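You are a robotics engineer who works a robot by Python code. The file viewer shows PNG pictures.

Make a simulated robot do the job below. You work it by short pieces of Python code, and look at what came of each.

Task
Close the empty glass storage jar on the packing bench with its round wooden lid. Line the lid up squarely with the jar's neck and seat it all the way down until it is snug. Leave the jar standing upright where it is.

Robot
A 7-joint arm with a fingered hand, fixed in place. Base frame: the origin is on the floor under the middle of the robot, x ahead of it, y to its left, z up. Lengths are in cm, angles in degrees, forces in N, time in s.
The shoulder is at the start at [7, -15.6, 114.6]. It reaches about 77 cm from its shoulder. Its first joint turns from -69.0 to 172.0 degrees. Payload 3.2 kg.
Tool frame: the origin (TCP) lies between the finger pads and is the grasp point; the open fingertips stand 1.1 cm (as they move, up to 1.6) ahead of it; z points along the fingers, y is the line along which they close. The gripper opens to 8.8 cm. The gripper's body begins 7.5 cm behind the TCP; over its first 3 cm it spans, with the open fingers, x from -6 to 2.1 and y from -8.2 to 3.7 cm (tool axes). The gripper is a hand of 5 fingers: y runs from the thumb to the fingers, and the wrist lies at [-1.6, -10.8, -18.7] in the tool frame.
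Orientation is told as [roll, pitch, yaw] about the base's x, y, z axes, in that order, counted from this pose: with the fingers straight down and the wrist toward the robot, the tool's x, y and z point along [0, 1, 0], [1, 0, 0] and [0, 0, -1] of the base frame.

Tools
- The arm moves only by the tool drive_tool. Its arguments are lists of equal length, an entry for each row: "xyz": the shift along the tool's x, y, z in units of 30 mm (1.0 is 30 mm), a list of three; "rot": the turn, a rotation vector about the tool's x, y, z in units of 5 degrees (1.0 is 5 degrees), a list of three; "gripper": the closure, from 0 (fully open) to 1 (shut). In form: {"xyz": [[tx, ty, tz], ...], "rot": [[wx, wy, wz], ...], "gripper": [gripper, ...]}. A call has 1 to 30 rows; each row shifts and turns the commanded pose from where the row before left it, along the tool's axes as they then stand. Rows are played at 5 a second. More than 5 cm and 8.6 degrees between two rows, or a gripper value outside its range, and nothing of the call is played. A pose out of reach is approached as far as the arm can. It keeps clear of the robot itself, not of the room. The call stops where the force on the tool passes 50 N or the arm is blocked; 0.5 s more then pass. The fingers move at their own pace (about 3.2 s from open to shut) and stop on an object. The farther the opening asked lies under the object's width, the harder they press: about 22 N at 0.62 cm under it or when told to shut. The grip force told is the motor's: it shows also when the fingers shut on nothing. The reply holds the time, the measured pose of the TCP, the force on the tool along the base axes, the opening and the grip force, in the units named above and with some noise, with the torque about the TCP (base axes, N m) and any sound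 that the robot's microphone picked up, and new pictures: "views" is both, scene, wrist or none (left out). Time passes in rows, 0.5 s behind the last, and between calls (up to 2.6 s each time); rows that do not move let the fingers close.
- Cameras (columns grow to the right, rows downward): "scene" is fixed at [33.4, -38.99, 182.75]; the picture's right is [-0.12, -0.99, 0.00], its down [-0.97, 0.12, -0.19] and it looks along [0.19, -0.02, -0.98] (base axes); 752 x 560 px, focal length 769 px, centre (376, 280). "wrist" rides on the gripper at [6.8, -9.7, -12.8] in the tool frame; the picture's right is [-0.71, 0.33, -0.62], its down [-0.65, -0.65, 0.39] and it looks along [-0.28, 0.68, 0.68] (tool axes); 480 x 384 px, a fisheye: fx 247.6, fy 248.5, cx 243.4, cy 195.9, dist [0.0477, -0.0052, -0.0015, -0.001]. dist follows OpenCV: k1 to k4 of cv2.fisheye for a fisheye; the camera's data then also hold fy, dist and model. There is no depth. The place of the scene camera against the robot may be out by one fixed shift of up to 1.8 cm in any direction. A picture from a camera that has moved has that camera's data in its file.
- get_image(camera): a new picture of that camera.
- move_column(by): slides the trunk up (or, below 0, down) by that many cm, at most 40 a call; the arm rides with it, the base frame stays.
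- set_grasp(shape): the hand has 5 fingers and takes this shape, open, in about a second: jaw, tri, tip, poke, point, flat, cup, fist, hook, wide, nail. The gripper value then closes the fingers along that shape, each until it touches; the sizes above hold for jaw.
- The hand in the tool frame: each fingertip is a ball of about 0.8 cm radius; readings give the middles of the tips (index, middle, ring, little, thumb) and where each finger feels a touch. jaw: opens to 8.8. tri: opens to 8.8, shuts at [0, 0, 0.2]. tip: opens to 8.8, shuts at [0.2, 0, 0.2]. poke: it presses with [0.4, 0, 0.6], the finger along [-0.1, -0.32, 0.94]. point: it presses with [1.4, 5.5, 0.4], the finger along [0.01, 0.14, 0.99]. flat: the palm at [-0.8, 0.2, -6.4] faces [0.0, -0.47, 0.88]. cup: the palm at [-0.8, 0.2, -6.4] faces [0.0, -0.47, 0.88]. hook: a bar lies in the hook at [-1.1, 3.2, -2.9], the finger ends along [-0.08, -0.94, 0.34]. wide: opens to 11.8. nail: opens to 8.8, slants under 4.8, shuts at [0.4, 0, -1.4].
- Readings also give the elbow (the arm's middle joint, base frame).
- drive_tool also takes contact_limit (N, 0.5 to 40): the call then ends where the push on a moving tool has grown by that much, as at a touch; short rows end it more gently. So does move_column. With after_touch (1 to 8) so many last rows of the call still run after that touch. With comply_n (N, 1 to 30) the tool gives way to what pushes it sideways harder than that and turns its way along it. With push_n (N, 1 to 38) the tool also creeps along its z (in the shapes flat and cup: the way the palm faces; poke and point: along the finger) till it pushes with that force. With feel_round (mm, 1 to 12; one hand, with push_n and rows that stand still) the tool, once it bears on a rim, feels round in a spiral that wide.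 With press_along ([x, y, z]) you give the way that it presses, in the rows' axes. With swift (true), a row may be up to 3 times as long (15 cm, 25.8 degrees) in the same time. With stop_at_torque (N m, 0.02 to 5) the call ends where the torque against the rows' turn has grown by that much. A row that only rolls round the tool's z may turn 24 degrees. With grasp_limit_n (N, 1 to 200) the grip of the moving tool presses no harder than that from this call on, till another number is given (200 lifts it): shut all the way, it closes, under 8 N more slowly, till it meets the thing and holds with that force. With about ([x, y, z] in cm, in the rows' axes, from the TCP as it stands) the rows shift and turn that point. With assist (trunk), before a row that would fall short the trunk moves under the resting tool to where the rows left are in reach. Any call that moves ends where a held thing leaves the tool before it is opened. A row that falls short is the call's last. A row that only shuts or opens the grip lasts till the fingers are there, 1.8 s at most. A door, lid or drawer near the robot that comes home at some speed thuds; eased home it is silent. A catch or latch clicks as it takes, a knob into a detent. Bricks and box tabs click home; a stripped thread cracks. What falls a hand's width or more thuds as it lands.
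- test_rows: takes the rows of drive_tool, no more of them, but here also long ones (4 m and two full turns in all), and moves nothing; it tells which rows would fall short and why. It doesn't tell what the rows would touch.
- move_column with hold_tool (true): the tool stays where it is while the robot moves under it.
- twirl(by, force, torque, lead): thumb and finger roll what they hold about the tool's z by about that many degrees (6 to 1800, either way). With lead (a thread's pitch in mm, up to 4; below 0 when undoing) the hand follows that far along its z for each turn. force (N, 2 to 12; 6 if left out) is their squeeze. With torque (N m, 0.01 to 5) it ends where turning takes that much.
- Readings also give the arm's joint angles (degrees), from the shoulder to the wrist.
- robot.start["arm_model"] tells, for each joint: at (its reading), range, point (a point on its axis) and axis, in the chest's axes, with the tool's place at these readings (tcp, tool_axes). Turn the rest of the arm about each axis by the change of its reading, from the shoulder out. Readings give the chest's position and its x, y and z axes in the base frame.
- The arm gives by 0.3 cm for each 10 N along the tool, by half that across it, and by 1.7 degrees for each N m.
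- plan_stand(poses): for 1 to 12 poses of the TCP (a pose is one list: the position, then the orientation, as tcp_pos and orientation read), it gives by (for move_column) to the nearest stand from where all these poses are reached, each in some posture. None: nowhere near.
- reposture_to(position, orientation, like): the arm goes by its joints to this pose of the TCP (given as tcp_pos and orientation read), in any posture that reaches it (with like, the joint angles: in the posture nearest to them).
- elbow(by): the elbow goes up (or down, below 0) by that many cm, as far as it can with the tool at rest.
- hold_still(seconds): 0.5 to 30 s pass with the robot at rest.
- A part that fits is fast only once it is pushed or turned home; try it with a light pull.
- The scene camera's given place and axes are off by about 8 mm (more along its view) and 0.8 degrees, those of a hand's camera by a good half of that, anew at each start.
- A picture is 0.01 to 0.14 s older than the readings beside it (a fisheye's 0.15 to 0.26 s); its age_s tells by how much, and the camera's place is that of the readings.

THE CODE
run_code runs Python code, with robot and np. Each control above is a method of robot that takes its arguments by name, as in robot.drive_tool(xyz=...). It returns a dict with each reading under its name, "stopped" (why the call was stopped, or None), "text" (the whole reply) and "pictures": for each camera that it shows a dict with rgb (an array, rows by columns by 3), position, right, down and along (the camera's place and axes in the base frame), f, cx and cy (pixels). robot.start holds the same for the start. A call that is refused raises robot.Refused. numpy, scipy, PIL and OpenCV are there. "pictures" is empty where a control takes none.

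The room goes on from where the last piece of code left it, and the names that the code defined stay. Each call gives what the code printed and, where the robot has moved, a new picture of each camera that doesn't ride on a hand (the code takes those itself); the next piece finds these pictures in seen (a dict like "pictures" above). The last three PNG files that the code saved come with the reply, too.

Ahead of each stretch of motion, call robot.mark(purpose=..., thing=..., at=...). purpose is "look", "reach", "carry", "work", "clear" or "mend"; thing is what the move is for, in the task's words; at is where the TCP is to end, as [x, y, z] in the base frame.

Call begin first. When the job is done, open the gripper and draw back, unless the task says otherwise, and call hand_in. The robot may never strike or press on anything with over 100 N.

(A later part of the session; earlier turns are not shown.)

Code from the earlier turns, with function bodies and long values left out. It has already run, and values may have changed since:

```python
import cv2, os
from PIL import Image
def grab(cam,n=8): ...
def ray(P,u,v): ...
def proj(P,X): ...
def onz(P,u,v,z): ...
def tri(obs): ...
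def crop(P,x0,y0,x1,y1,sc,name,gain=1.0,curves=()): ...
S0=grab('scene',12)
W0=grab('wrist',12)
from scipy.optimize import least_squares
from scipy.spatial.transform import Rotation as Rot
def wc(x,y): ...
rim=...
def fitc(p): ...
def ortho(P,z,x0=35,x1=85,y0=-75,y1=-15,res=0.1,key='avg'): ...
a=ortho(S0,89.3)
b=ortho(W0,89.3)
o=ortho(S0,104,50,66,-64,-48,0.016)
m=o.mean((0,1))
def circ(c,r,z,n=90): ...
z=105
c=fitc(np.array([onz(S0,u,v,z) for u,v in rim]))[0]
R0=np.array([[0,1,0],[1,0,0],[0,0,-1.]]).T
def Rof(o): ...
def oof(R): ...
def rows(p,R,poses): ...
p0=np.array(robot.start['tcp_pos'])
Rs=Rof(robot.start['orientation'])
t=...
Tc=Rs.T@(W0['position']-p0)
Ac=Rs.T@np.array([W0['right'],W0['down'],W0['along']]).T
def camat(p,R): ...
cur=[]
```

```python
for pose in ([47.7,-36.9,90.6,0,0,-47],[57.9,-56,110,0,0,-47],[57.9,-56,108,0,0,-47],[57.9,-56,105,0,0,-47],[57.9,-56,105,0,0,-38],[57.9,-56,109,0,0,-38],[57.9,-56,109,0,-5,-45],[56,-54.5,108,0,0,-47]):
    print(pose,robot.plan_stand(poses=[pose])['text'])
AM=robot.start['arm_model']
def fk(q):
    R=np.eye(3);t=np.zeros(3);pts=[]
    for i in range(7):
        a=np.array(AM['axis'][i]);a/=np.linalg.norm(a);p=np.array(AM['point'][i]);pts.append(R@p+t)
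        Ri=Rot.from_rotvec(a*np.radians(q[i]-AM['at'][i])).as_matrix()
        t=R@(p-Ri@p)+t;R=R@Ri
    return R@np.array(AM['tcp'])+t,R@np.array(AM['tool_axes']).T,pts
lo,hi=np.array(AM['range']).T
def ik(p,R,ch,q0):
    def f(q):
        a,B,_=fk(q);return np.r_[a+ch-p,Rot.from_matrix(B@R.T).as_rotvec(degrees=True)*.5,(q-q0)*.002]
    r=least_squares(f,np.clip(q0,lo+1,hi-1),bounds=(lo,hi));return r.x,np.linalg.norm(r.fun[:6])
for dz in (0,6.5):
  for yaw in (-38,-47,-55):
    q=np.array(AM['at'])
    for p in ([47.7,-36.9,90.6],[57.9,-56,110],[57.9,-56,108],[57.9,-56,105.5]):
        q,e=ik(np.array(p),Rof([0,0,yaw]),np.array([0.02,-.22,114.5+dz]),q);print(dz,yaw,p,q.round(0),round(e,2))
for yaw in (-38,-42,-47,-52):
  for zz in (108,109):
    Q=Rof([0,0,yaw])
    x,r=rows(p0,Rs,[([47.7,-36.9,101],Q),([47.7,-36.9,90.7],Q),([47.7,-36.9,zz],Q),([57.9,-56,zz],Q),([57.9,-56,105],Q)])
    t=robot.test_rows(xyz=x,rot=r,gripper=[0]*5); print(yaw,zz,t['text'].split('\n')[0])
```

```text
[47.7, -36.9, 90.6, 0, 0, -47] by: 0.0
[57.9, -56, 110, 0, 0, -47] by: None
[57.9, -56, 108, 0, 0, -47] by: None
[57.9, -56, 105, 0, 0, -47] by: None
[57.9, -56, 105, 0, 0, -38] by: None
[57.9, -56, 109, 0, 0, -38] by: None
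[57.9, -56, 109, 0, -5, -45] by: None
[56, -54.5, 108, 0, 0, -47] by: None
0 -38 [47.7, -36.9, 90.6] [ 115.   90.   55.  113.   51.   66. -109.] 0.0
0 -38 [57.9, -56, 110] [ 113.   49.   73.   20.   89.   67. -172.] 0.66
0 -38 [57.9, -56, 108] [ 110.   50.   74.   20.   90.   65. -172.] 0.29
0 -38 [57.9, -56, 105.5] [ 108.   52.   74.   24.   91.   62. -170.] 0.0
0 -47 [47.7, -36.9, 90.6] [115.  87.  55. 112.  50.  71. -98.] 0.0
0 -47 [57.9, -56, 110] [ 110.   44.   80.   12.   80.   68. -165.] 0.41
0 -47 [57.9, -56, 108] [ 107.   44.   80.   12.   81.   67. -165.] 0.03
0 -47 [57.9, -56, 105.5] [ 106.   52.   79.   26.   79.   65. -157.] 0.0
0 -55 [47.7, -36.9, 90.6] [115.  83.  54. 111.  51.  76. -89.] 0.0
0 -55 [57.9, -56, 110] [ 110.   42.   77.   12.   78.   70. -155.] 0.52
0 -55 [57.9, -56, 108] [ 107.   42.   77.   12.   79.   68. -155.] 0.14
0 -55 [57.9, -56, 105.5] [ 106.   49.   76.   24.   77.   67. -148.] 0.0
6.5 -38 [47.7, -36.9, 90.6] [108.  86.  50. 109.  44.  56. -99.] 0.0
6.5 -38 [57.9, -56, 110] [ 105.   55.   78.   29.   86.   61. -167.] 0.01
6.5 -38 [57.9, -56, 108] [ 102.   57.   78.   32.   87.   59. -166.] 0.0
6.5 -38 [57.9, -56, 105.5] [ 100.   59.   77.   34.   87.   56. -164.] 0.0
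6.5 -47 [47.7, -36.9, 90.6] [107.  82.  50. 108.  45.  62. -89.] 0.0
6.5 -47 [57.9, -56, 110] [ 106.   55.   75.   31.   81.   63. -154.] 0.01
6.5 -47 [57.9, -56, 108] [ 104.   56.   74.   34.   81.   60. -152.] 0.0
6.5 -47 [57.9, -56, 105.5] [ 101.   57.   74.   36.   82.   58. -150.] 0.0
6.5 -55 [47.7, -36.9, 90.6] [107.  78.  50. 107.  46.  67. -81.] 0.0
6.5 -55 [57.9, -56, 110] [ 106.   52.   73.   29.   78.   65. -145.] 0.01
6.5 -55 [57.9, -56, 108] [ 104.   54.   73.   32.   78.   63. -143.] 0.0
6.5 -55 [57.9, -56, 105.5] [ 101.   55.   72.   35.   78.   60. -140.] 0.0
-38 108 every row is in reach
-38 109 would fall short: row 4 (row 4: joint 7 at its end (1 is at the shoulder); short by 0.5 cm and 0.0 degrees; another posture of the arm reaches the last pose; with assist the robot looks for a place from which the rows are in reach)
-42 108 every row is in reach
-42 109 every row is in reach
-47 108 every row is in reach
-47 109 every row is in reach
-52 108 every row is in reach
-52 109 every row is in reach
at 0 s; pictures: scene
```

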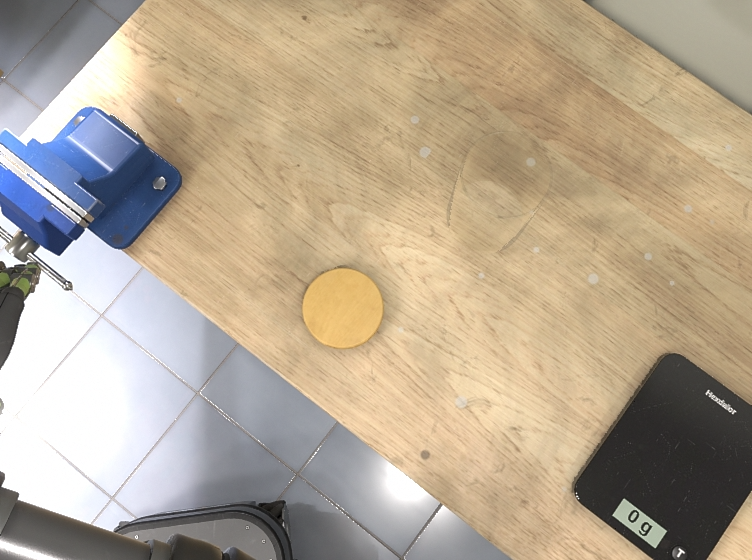

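```python
from scipy.spatial.transform import Slerp
cmd={'p':p0.copy(),'R':Rs.copy(),'g':0.0}
def show(r,keys=('stopped','t','tcp_pos','orientation','wrist_force','torque','gripper_width','grasp_force')): print({k:r.get(k) for k in keys})
def play(poses,g=None,**kw):
    x,r=rows(cmd['p'],cmd['R'],poses)
    if g is None: g=cmd['g']
    gs=[g]*len(x) if np.isscalar(g) else list(g)
    out=robot.drive_tool(xyz=x,rot=r,gripper=gs,**kw)
    cmd['g']=gs[-1]
    if out['stopped'] or 'push_n' in kw or 'comply_n' in kw: cmd['p']=np.array(out['tcp_pos']);cmd['R']=Rof(out['orientation'])
    else: cmd['p']=np.array(poses[-1][0],float);cmd['R']=poses[-1][1]
    return out
def bez(ctrl,Q,n,ease=True):
    from math import comb
    C=np.array([cmd['p']]+list(ctrl),float);m=len(C)-1
    tt=np.linspace(0,1,400);B=sum(comb(m,i)*(tt**i*(1-tt)**(m-i))[:,None]*C[i] for i in range(m+1))
    L=np.r_[0,np.cumsum(np.linalg.norm(np.diff(B,axis=0),axis=1))]+tt*1e-9
    u=np.arange(1,n+1)/n; s=(.35*u+.65*(1-np.cos(np.pi*u))/2) if ease else u
    sl=Slerp([0,1],Rot.from_matrix([cmd['R'],Q]))
    return [(np.array([np.interp(a*L[-1],L,B[:,k]) for k in range(3)]),sl(min(a,1)).as_matrix()) for a in s]
Q=Rof([0,0,-50])
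robot.mark(purpose='reach',thing='round wooden lid',at=[47.7,-36.9,98])
r=robot.set_grasp(shape='wide');print(r['text'])
r=play(bez([[47.2,-34,112],[47.7,-36.9,98]],Q,14));print(r['text'])
r1=r;S1=grab('scene',6);W1=grab('wrist',16)
crop(W1,0,0,480,384,3,'w.png',1.0,[(proj(W1,X),(255,0,0)) for X in (circ([57.9,-56],4.8,105,40),circ([57.9,-56],4.8,89.2,40),circ([47.7,-36.9],4.85,91.4,40))])
```

```text
t: 0.9
tcp_pos: [43.78, -10.19, 121.47]
orientation: [0.1, 0.0, 0.0]
wrist_force: [-0.6, -0.4, 0.5]
torque: [-0.02, 0.01, -0.01]
gripper_width: 11.76
grasp_force: 0.1
shape: wide
fingertips: [[0.9, 6.35, -1.14], [-0.97, 6.53, -0.56], [-2.72, 6.34, -0.83], [-4.76, 5.83, -2.77], [-0.01, -6.84, -0.36]]
joint angles: [142.0, 55.0, 81.7, 109.2, 99.4, 91.0, -126.3]
elbow: [17.41, -34.35, 127.42]
trunk travel left (down, up): [-77.1, 6.9]
chest position: [0.02, -0.21, 114.59]
chest axes: [[1.0, -0.0001, -0.0004], [0.0001, 1.0, 0.0013], [0.0004, -0.0013, 1.0]]
t: 5.0
tcp_pos: [47.86, -36.67, 98.47]
orientation: [0.0, 0.3, -49.7]
wrist_force: [-0.6, -0.4, 0.0]
torque: [-0.01, -0.01, -0.02]
gripper_width: 11.8
grasp_force: 0.1
shape: wide
fingertips: [[0.9, 6.35, -1.14], [-1.01, 6.67, -0.55], [-2.8, 6.63, -1.09], [-4.89, 6.05, -3.06], [-0.01, -6.84, -0.36]]
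joint angles: [128.0, 85.7, 55.4, 112.6, 57.7, 83.2, -102.7]
elbow: [11.21, -40.06, 115.99]
joints allow a turn about the tool's z of: [120.0, -50.0]
trunk travel left (down, up): [-77.1, 6.9]
chest position: [0.02, -0.27, 114.59]
chest axes: [[1.0, 0.0, -0.0004], [0.0, 1.0, 0.0018], [0.0004, -0.0018, 1.0]]
at 5 s; pictures: scene, w.png
```

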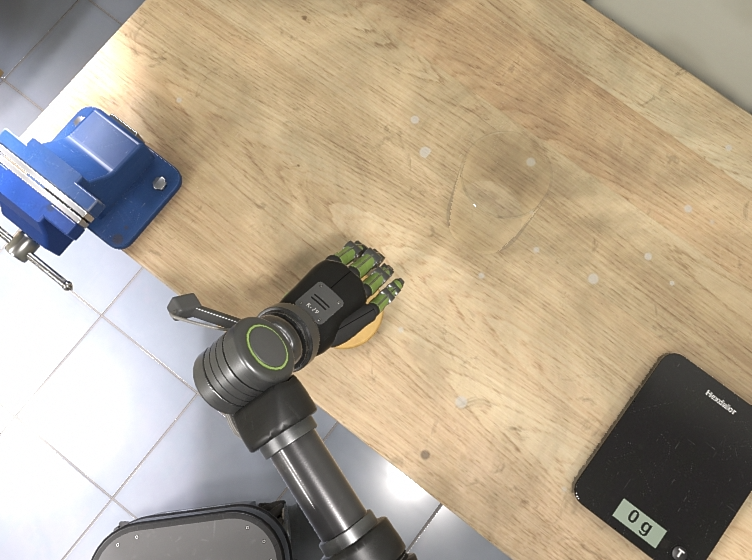

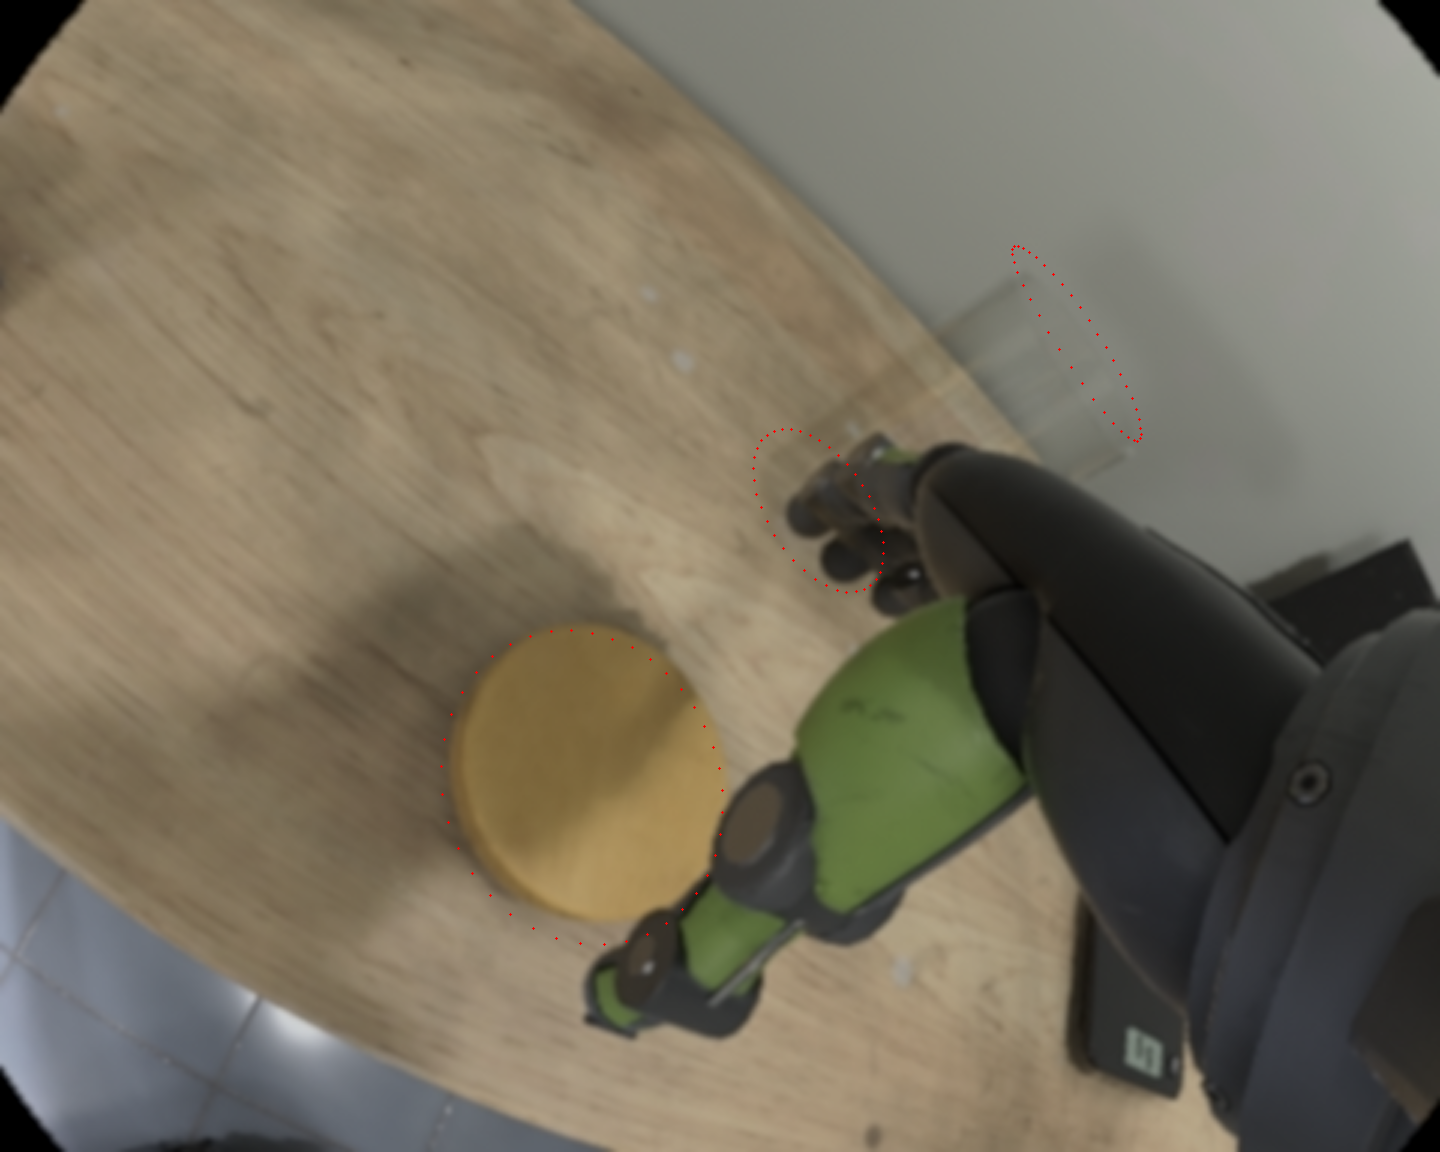

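```python
print(W1['position'],W1['along'])
W1=grab('wrist',16);S1=grab('scene',6);print(W1['position'],W1['along'],camat(cmd['p'],cmd['R'])['position'],camat(cmd['p'],cmd['R'])['along'])
def corr(P,e):
    A=np.array([P['right'],P['down'],P['along']]).T; u,s,vt=np.linalg.svd(A);A=u@vt
    P=dict(P);P['position']=P['position']+A@e[:3];A=A@Rot.from_rotvec(e[3:6],degrees=True).as_matrix()
    P.update(right=A[:,0],down=A[:,1],along=A[:,2]);return P
def rays_s(P,uv):
    d=np.c_[(uv[:,0]-P['cx'])/P['f'],(uv[:,1]-P['cy'])/P['f'],np.ones(len(uv))]@np.array([P['right'],P['down'],P['along']]);return d
def onz_s(P,uv,z):
    d=rays_s(P,uv);return P['position']+d*((z-P['position'][2])/d[:,2])[:,None]
M0=(np.array([(481.5,275),(536,249.5),(593,278.5),(648,256),(530.3,161.5),(400.5,329)]),np.array([wc(527,520),wc(650,518),wc(712,663),wc(808,660),wc(718,278),wc(283,565)]))
M1=(np.array([(414.3,119.3),(424.6,151.8),(461,402),(425,454.5),(304,17.5),(179,100)]),np.array([(649,293),(683,361),(903,970),(873,1137),(404,62),(60,110)])/3-.5)
def ba(views,x0=None,extra=None):
    def f(x):
        Sc=corr(S0,x[:6]);res=[x[:3]/np.array([1.1,1.1,1.4]),x[3:6]/.6,x[6:9]/.35,x[9:12]/.35]
        for i,(Wv,(a,b)) in enumerate(views):
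            e=x[13+6*i:19+6*i]
            d=(proj(corr(Wv,x[6:12]+e),onz_s(Sc,a,x[12]))-b).ravel()/.5
            res+=[np.sign(d)*np.sqrt(2*(np.sqrt(1+d*d)-1)),e[:3]/.04,e[3:]/.08]
        if extra: res.append(extra(x))
        return np.concatenate(res)
    x=np.zeros(13+6*len(views));x[12]=89.2
    if x0 is not None: x[:min(len(x0),len(x))]=x0[:len(x)]
    r=least_squares(f,x);sd=np.sqrt(np.diag(np.linalg.inv(r.jac.T@r.jac)))
    print('x',r.x[:13].round(2),'\nsd',sd[:13].round(2))
    for i,(Wv,(a,b)) in enumerate(views):
        d=proj(corr(Wv,r.x[6:12]+r.x[13+6*i:19+6*i]),onz_s(corr(S0,r.x[:6]),a,r.x[12]))-b;print(len(a),np.median(np.linalg.norm(d,axis=1)).round(2),r.x[13+6*i:19+6*i].round(2))
    return r.x
X=ba([(W0,M0),(W1,M1)])
def match(Wc,Sc,z,sig=1.5,half=22,sr=8,thr=.7,name=None):
    box=(20,100,-90,-5,.12);res=box[4]
    def prep(P,s):
        g=ortho(P,z,*box).mean(2);g=np.log(np.clip(g,1,None)+10);return cv2.GaussianBlur(g,(0,0),s)-cv2.GaussianBlur(g,(0,0),8)
    def wood(P):
        o=ortho(P,z,*box);m=(o[...,0]>o[...,2]*1.12)&(o[...,0]>o[...,1]*1.03)&(o[...,0]>70)&(o[...,0]<o[...,2]*1.85);return cv2.erode(m.astype(np.uint8),np.ones((15,15)))
    a=prep(Sc,sig);b=prep(Wc,.6);m=wood(Sc)&wood(Wc);A=[];B=[];vis=np.clip(np.hstack([a,b])*1500+128,0,255).astype(np.uint8);vis=np.dstack([vis]*3)
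    for i in range(half+sr,a.shape[0]-half-sr,half+4):
        for j in range(half+sr,a.shape[1]-half-sr,half+4):
            if m[i-half:i+half+1,j-half:j+half+1].mean()<.99: continue
            c=cv2.matchTemplate(b[i-half-sr:i+half+sr+1,j-half-sr:j+half+sr+1],a[i-half:i+half+1,j-half:j+half+1],cv2.TM_CCOEFF_NORMED)
            k,l=np.unravel_index(c.argmax(),c.shape)
            if c[k,l]<thr or min(k,l)==0 or max(k,l)==2*sr: continue
            g=np.array([c[k+1,l]-c[k-1,l],c[k,l+1]-c[k,l-1]])/2;hxy=(c[k+1,l+1]+c[k-1,l-1]-c[k+1,l-1]-c[k-1,l+1])/4
            H=np.array([[c[k+1,l]+c[k-1,l]-2*c[k,l],hxy],[hxy,c[k,l+1]+c[k,l-1]-2*c[k,l]]])
            if np.linalg.eigvalsh(H).max()>-.008: continue
            d=np.array([k-sr,l-sr])-np.linalg.solve(H,g)
            A.append([box[1]-i*res,box[3]-j*res,z]);B.append([box[1]-(i+d[0])*res,box[3]-(j+d[1])*res,z])
            cv2.line(vis,(j,i),(int(j+d[1]*5),int(i+d[0]*5)),(255,0,0),1);cv2.circle(vis,(j,i),2,(0,255,0),-1)
    if name: Image.fromarray(vis).save(name)
    return proj(Sc,np.array(A)),proj(Wc,np.array(B))
def Wc(Wv,i): return corr(Wv,X[6:12]+(X[13+6*i:19+6*i] if len(X)>=19+6*i else 0))
for it in range(2):
    m0=match(Wc(W0,0),corr(S0,X[:6]),X[12],3,28,name='m0.png',thr=.6);m1=match(Wc(W1,1),corr(S0,X[:6]),X[12],1.7,name='m1.png')
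    views=[(W0,(np.r_[M0[0],m0[0]],np.r_[M0[1],m0[1]])),(W1,m1)]
    X=ba(views,X)
```

```text
[ 46.79 -25.08 110.96] [ 0.2243 -0.6987 -0.6794]
[ 46.79 -25.08 110.96] [ 0.2243 -0.6987 -0.6794] [ 46.75555147 -25.23890087 110.66819972] [ 0.22265639 -0.70123769 -0.67711202]
x [ 8.800e-01 -2.600e-01 -4.700e-01 -1.300e-01  3.200e-01  2.200e-01
 -7.000e-02  2.000e-01 -1.200e-01  1.600e-01  1.700e-01  1.000e-02
  8.793e+01] 
sd [0.68 0.73 0.98 0.41 0.39 0.31 0.29 0.27 0.28 0.22 0.21 0.22 0.51]
6 0.23 [ 0.    0.    0.   -0.01  0.    0.01]
6 0.32 [-0.    0.   -0.    0.02  0.   -0.01]
x [ 1.800e-01  6.100e-01 -7.000e-01  4.600e-01  7.400e-01  3.000e-01
 -2.200e-01  9.000e-02 -2.100e-01  2.800e-01  3.300e-01  7.000e-02
  8.785e+01] 
sd [0.4  0.48 0.51 0.25 0.23 0.28 0.26 0.21 0.27 0.18 0.14 0.2  0.38]
48 0.25 [ 0.    0.   -0.   -0.01  0.02 -0.05]
130 0.08 [-0.   -0.   -0.    0.02 -0.    0.05]
x [ 2.400e-01  5.800e-01 -6.300e-01  4.300e-01  7.000e-01  3.000e-01
 -2.000e-01  1.100e-01 -2.100e-01  2.800e-01  3.000e-01  7.000e-02
  8.787e+01] 
sd [0.4  0.48 0.52 0.25 0.23 0.28 0.26 0.21 0.27 0.18 0.14 0.2  0.38]
48 0.23 [ 0.    0.   -0.   -0.01  0.02 -0.04]
131 0.07 [-0.   -0.   -0.    0.02 -0.01  0.04]
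at 5 s; pictures: m0.png, m1.png
```

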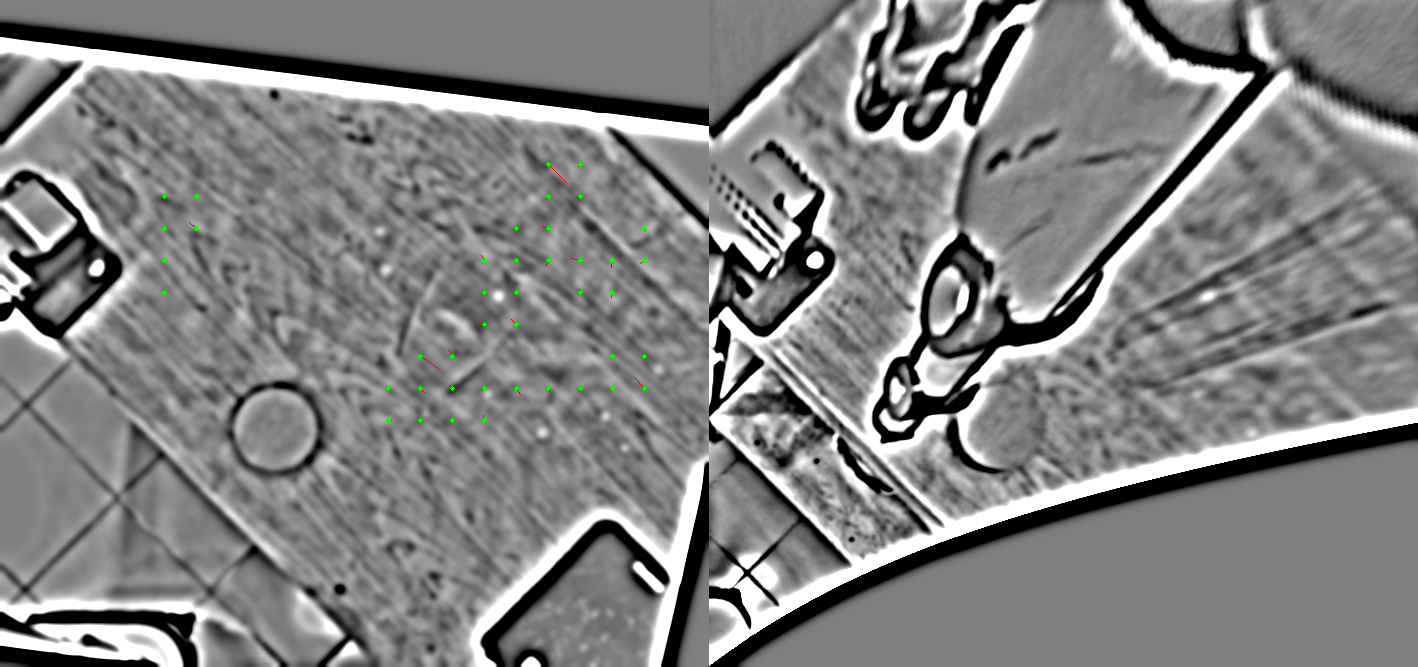

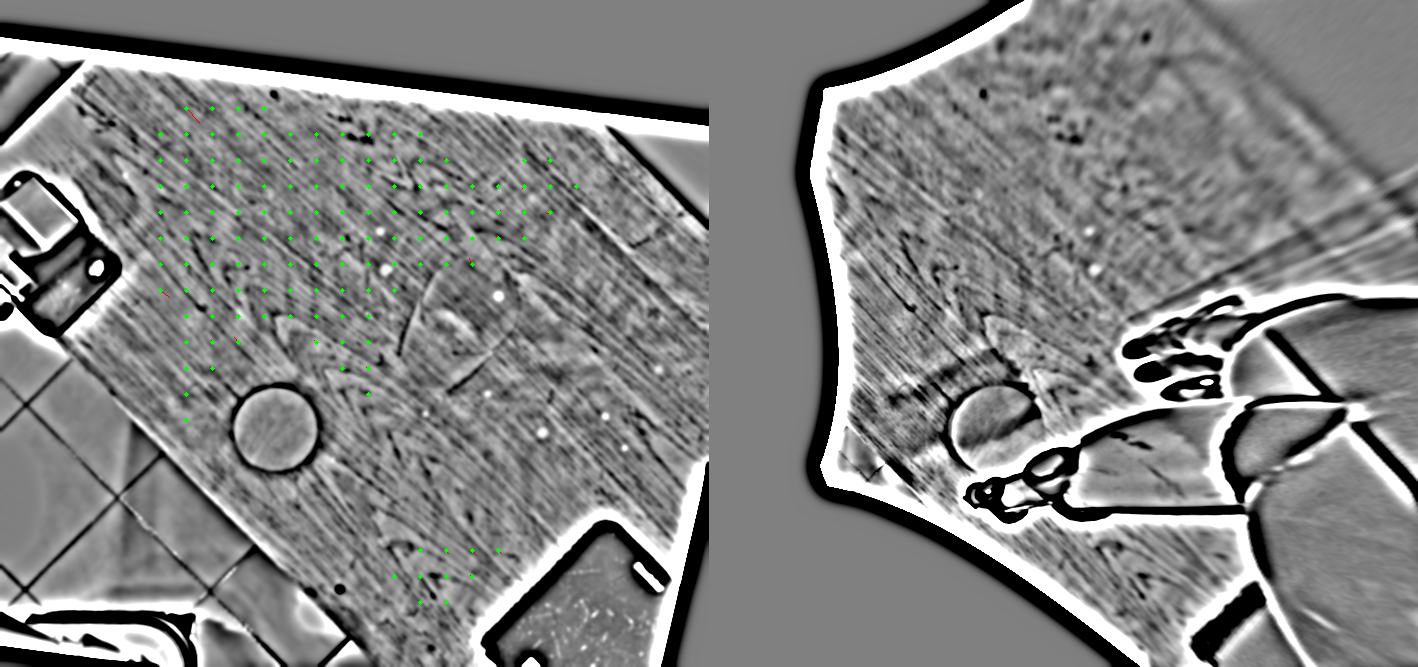

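```python
from scipy.ndimage import map_coordinates
Sc=corr(S0,X[:6]);Wa=Wc(W1,1);zt=X[12]
def edge(P,c,r0,r1,angs,fn):
    g=fn(P['avg']);pts=[]
    for a in np.radians(angs):
        rr=np.arange(r0,r1,.1);v=map_coordinates(g,[c[1]+rr*np.sin(a),c[0]+rr*np.cos(a)],order=3);k=np.argmin(np.gradient(v));pts.append([c[0]+rr[k]*np.cos(a),c[1]+rr[k]*np.sin(a)])
    return np.array(pts)
sat=lambda a:cv2.GaussianBlur((a[...,0]-a[...,2])/(a[...,0]+5),(0,0),.7)
lidS=edge(S0,(342.5,307.7),35,46,np.arange(0,360,10),sat)
for z in (89.5,90,90.5): print(z,fitc(onz_s(Sc,lidS,z))[0])
z=90.3;c=fitc(onz_s(Sc,lidS,z-.5))[0]
crop(Wa,135,195,255,320,8,'lid.png',1.6,[(proj(Wa,circ(c,c[2],z,60)),(255,0,0)),(proj(Wa,circ(c,c[2],z-1.2,60)),(0,255,0))])
crop(Wa,135,195,255,320,8,'lid2.png',2.2)
z=103.6;cj=fitc(onz_s(Sc,rim,z))[0];print(cj)
pT=np.array(r1['tcp_pos']);RT=Rof(r1['orientation'])
Wm=corr(camat(pT,RT),X[6:12])
def sph(P,c,r):
    d=c-P['position'];d/=np.linalg.norm(d);u=np.cross(d,[0,0,1]);u/=np.linalg.norm(u);v=np.cross(d,u);t=np.linspace(0,6.28,24)[:,None];return proj(P,c+r*(u*np.cos(t)+v*np.sin(t)))
crop(Wa,240,70,400,215,7,'jar.png',2.5,[(proj(Wa,circ(cj,cj[2],z,40)),(255,0,0)),(proj(Wa,circ(cj,cj[2],zt,40)),(0,255,0))]+[(sph(Wm,pT+RT@np.array(f),.8),(255,255,0)) for f in r1['fingertips']])
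```

```text
89.5 [ 48.25197986 -38.05085624   5.13048883]
90 [ 48.16898086 -38.05666538   5.10312788]
90.5 [ 48.08598185 -38.06247452   5.07576693]
[ 58.22150614 -57.72584069   4.93062147]
at 5 s; pictures: lid.png, lid2.png, jar.png
```

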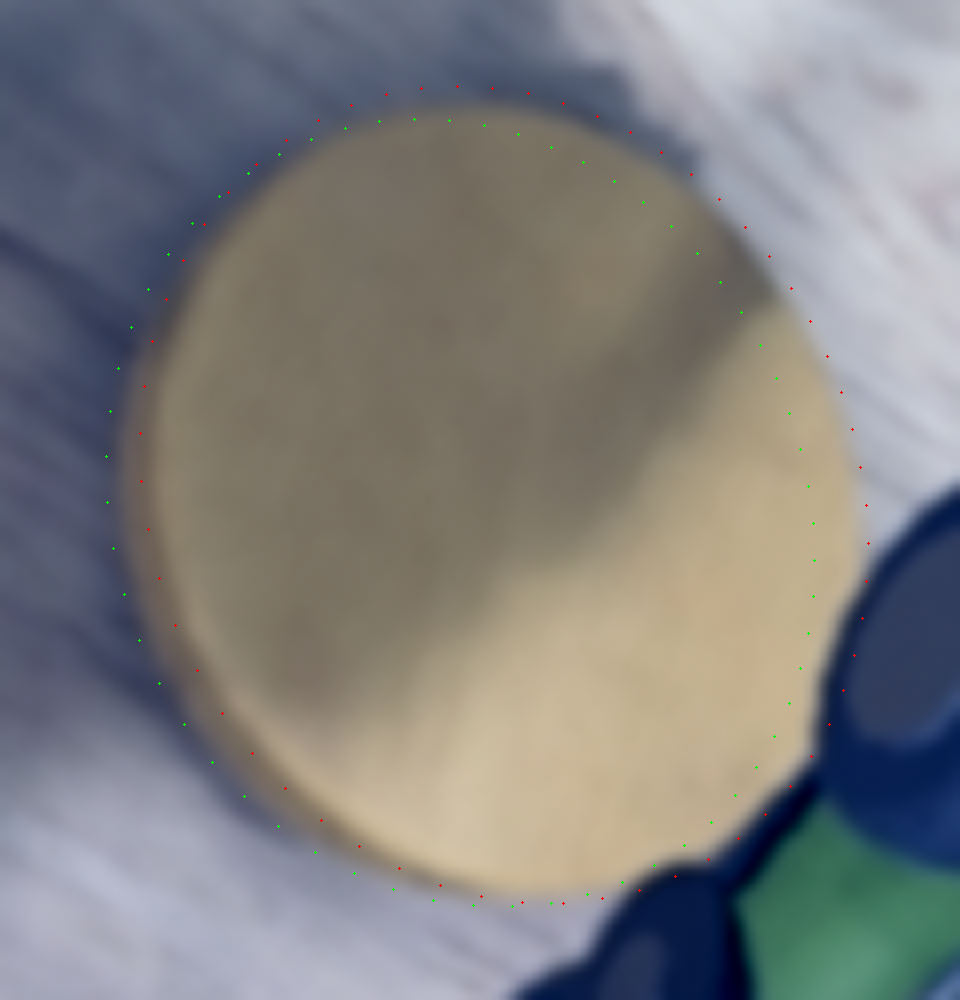

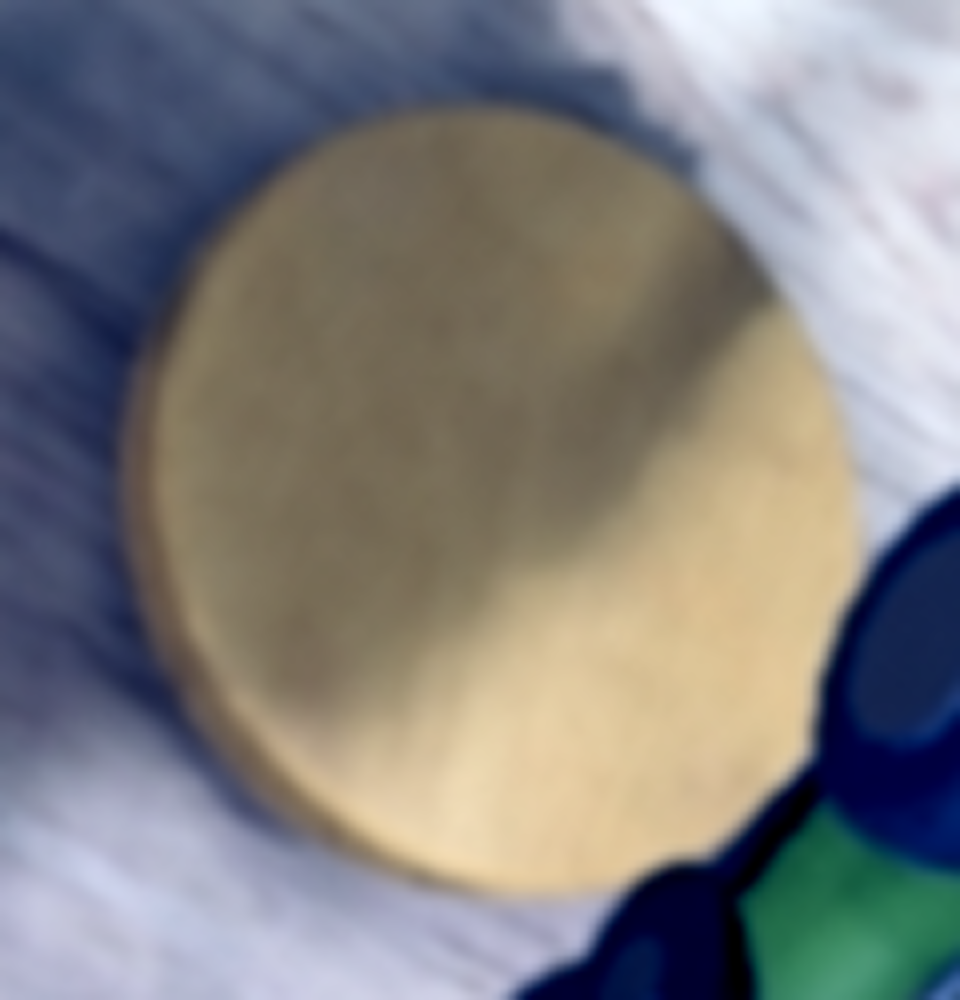

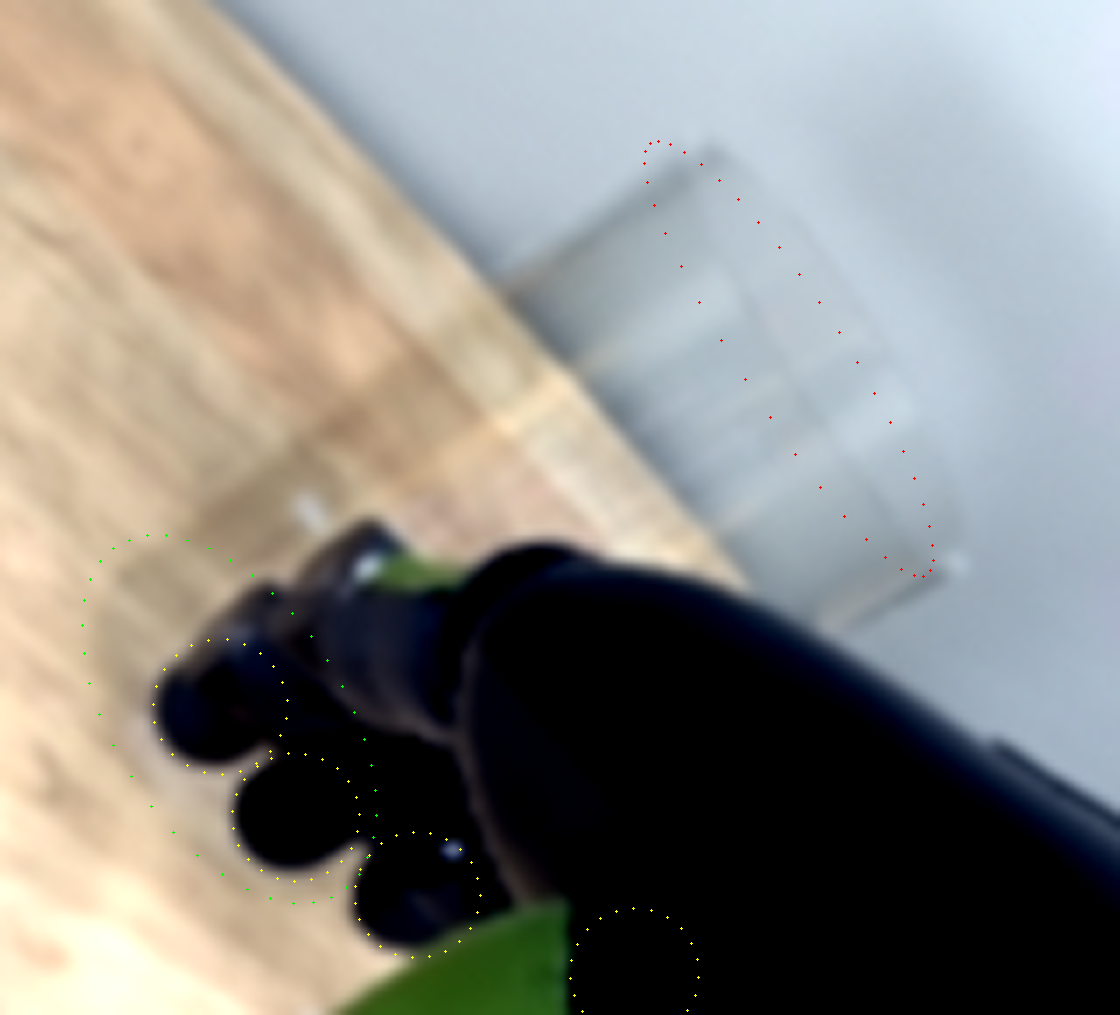

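```python
print(RT.T@(W1['position']-pT), Rot.from_matrix((RT@Ac).T@np.array([W1['right'],W1['down'],W1['along']]).T).as_rotvec(degrees=True))
Tc=(Tc+RT.T@(W1['position']-pT))/2
tipuv=np.array([(213,702),(293,808),(412,888)])/7-.5+[240,70];tipT=np.array(r1['fingertips'][:3])
def ex(x): return ((proj(corr(camat([0,0,0],np.eye(3)),x[6:12]),tipT)-tipuv)/1.5).ravel()
X=ba(views,X,ex);print(ex(X)*1.5)
Sc=corr(S0,X[:6]);Wa=Wc(W1,1);zt=X[12]
lidW_top=np.array([(470,102),(560,113),(640,153),(720,217),(790,310),(835,400),(858,500),(155,450),(160,540),(185,630),(240,725),(330,820),(170,350)])/8-.5+[135,195]
lidW_bot=np.array([(120,470),(128,570),(160,670),(215,755),(290,825),(130,390)])/8-.5+[135,195]
lidS2=np.array([(112,480),(843,480),(477,117),(220,220),(735,222)])/9-.5+[290,255]
jarW=np.array([(706,146),(958,572),(745,300),(800,400),(870,500),(790,230),(870,335),(935,450)])/7-.5+[240,70]
for z in (89.8,90,90.2,90.4):
    print(z,fitc(np.array([onz(Wa,*p,z) for p in lidW_top]))[0].round(2),fitc(onz_s(Sc,lidS2,z))[0].round(2))
c=fitc(onz_s(Sc,lidS2,90.1))[0]
for z in (88.8,89,89.2):print(z,[np.linalg.norm(onz(Wa,*p,z)[:2]-c[:2]).round(2) for p in lidW_bot])
z=104.45;cj=fitc(onz_s(Sc,rim,z))[0];print(cj)
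crop(Wa,300,70,400,170,10,'jar.png',5,[(proj(Wa,circ(cj,cj[2],z,40)),(255,0,0))])
```

```text
[  6.68023843  -9.59665754 -12.43992277] [0.04969819 0.0941727  0.07385588]
x [ 0.26  0.59 -0.7   0.44  0.7   0.34 -0.1   0.09 -0.26  0.25  0.31  0.1
 87.99] 
sd [0.39 0.44 0.34 0.25 0.23 0.24 0.08 0.1  0.21 0.16 0.14 0.17 0.21]
48 0.24 [ 0.    0.01 -0.   -0.01  0.02 -0.04]
131 0.07 [-0.   -0.   -0.    0.02 -0.    0.04]
[ 0.31567128 -0.34606099 -0.24269003  0.34143226  0.15658978  0.04082937]
89.8 [ 48.13 -38.46   5.12] [ 48.22 -38.11   5.  ]
90 [ 48.12 -38.33   5.07] [ 48.19 -38.11   4.99]
90.2 [ 48.1  -38.2    5.02] [ 48.15 -38.11   4.97]
90.4 [ 48.09 -38.08   4.98] [ 48.12 -38.11   4.96]
88.8 [np.float64(4.83), np.float64(4.86), np.float64(4.9), np.float64(4.91), np.float64(4.92), np.float64(4.82)]
89 [np.float64(4.89), np.float64(4.93), np.float64(4.98), np.float64(4.98), np.float64(4.97), np.float64(4.88)]
89.2 [np.float64(4.96), np.float64(5.01), np.float64(5.06), np.float64(5.05), np.float64(5.03), np.float64(4.93)]
[ 57.93457567 -57.57575026   4.88209026]
at 5 s; pictures: jar.png
```

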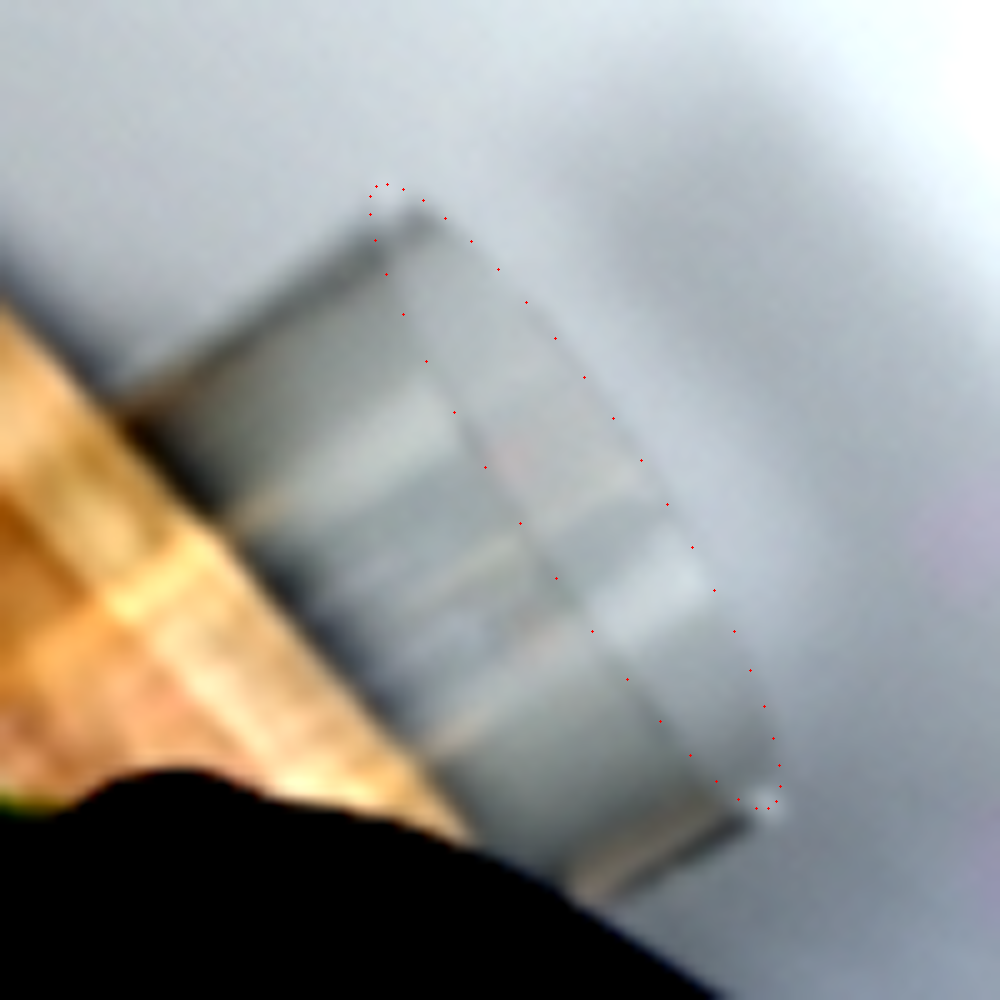

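```python
J=np.array([57.8,-57.6]);rad=J-np.array([6.97,-15.65]);rad/=np.linalg.norm(rad)
def Rg(yaw,pitch,roll): return Rof([roll,pitch,yaw])
for yaw,pitch,roll in [(-50,0,0),(-47,0,0),(-50,-2,0),(-30,0,-20),(-40,0,-20),(-35,-2,-13),(-42,-2,-13),(-42,-3,-10),(-58,0,8),(-56,-1.5,5)]:
    Qg=Rg(yaw,pitch,roll);out=[]
    for zz,ex_ in ((105,3),(108,3),(108,0)):
        x,r=rows(cmd['p'],cmd['R'],[([48.3,-38,101],Qg),([*(J+rad*ex_),zz-6.7],Qg)])
        t=robot.test_rows(xyz=x,rot=r,gripper=[0]*2)['text'].split('\n')[0];out.append(t[31:105] if 'short' in t else t)
    q,e=ik(np.array([*J,105]),Qg,np.array([0.02,-.22,121.2]),np.array([101,57,74,36,82,58,-150.]))
    tips=np.array([[.87,5.6,-.42],[-1,5.75,.03],[-2.8,5.2,-.2],[0,-5.8,.07]])
    print(yaw,pitch,roll,out,q.round(0),round(e,2),(tips@Qg.T)[:,2].round(2))
```

```text
-50 0 0 [' the arm is stretched; short by 2.5 cm and 0.0 degrees; no clear posture r', ' the arm is stretched; short by 2.8 cm and 0.0 degrees; no clear posture r', 'every row is in reach'] [  97.   52.   75.   24.   85.   57. -154.] 0.0 [ 0.42 -0.03  0.2  -0.07]
-47 0 0 [' the arm is stretched; short by 2.5 cm and 0.0 degrees; no clear posture r', ' the arm is stretched; short by 2.8 cm and 0.0 degrees; no clear posture r', 'every row is in reach'] [  97.   53.   76.   24.   86.   56. -158.] 0.0 [ 0.42 -0.03  0.2  -0.07]
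-50 -2 0 [' the arm is stretched; short by 1.9 cm and 0.0 degrees; no clear posture r', ' the arm is stretched; short by 2.0 cm and 0.0 degrees; no clear posture r', 'every row is in reach'] [  99.   57.   73.   33.   81.   55. -148.] 0.0 [ 0.62  0.17  0.38 -0.27]
-30 0 -20 [' joint 7 at its end (1 is at the shoulder); short by 2.7 cm and 0.0 degree', ' joint 7 at its end (1 is at the shoulder); short by 3.2 cm and 0.0 degree', 'every row is in reach'] [  99.   53.   71.   31.   78.   55. -171.] 0.0 [ 0.1   0.31  1.15 -0.07]
-40 0 -20 [' the arm is stretched; short by 3.4 cm and 0.0 degrees; no clear posture r', ' the arm is stretched; short by 3.5 cm and 0.0 degrees; no clear posture r', 'every row is in reach'] [  95.   41.   71.   13.   79.   58. -168.] 0.04 [ 0.1   0.31  1.15 -0.07]
-35 -2 -13 [' joint 7 at its end (1 is at the shoulder); short by 2.1 cm and 0.0 degree', ' joint 7 at its end (1 is at the shoulder); short by 2.3 cm and 0.0 degree', 'every row is in reach'] [ 100.   56.   72.   34.   79.   54. -164.] 0.0 [ 0.41  0.4   1.01 -0.27]
-42 -2 -13 [' the arm is stretched; short by 2.4 cm and 0.0 degrees; no clear posture r', ' the arm is stretched; short by 2.5 cm and 0.0 degrees; no clear posture r', 'every row is in reach'] [  99.   52.   70.   29.   77.   56. -157.] 0.0 [ 0.41  0.4   1.01 -0.27]
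-42 -3 -10 [' the arm is stretched; short by 1.9 cm and 0.0 degrees; no clear posture r', ' the arm is stretched; short by 2.1 cm and 0.0 degrees; no clear posture r', 'every row is in reach'] [ 100.   55.   71.   34.   77.   55. -155.] 0.0 [ 0.56  0.44  0.95 -0.37]
-58 0 8 [' the arm is stretched; short by 1.9 cm and 0.0 degrees; no clear posture r', ' the arm is stretched; short by 2.0 cm and 0.0 degrees; no clear posture r', 'every row is in reach'] [  99.   58.   74.   34.   83.   55. -139.] 0.0 [ 0.54 -0.17 -0.19 -0.07]
-56 -1.5 5 [' the arm is stretched; short by 1.7 cm and 0.0 degrees; no clear posture r', ' the arm is stretched; short by 1.8 cm and 0.0 degrees; no clear posture r', 'every row is in reach'] [ 100.   58.   73.   35.   80.   55. -140.] 0.0 [ 0.64  0.03  0.09 -0.22]
at 5 s; pictures: scene
```

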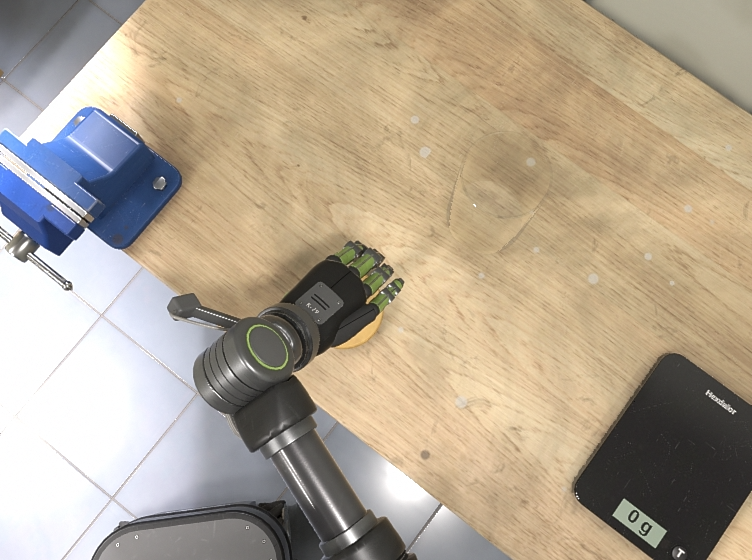

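```python
Qg=Rof([3,-1.5,-53]);L=np.array([48.12,-38.11])
pg=np.r_[L+(Qg@np.array([.4,.1,0]))[:2],89.55];print(pg)
off=np.array([.1,.2,.25])
robot.mark(purpose='reach',thing='round wooden lid',at=pg.tolist())
r=play(bez([pg-off+[0,0,6],pg-off+[0,0,4],pg-off],Qg,14),contact_limit=5);print(r['text'])
r2=r;W2=grab('wrist',16);S2=grab('scene',6)
pT=np.array(r['tcp_pos']);RT=Rof(r['orientation']);print(RT.T@(W2['position']-pT))
Wb=corr(W2,X[6:12])
crop(W2,0,0,480,384,3,'w.png',1.0,[(proj(Wb,Y),(255,0,0)) for Y in (circ(J,4.8,104.45,40),circ(L,4.96,90.3,40),circ(L,4.96,89.05,40))])
```

```text
[ 48.49884749 -37.94900243  89.55      ]
t: 9.1
tcp_pos: [48.31, -38.07, 89.44]
orientation: [3.0, -1.6, -52.9]
wrist_force: [0.2, 0.5, 0.3]
torque: [-0.02, 0.01, 0.03]
gripper_width: 11.8
grasp_force: 0.1
shape: wide
fingertips: [[0.9, 6.35, -1.14], [-1.01, 6.67, -0.55], [-2.8, 6.63, -1.09], [-4.89, 6.05, -3.06], [-0.01, -6.84, -0.36]]
joint angles: [119.6, 85.0, 47.1, 110.4, 47.8, 69.4, -89.5]
elbow: [11.88, -39.98, 115.11]
joints allow a turn about the tool's z of: [120.0, -50.0]
trunk travel left (down, up): [-77.1, 6.9]
chest position: [0.04, -0.28, 114.49]
chest axes: [[1.0, 0.0, -0.0004], [0.0, 1.0, 0.0019], [0.0004, -0.0019, 1.0]]
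[  6.8964734   -9.67772794 -12.66170749]
at 9 s; pictures: scene, w.png
```

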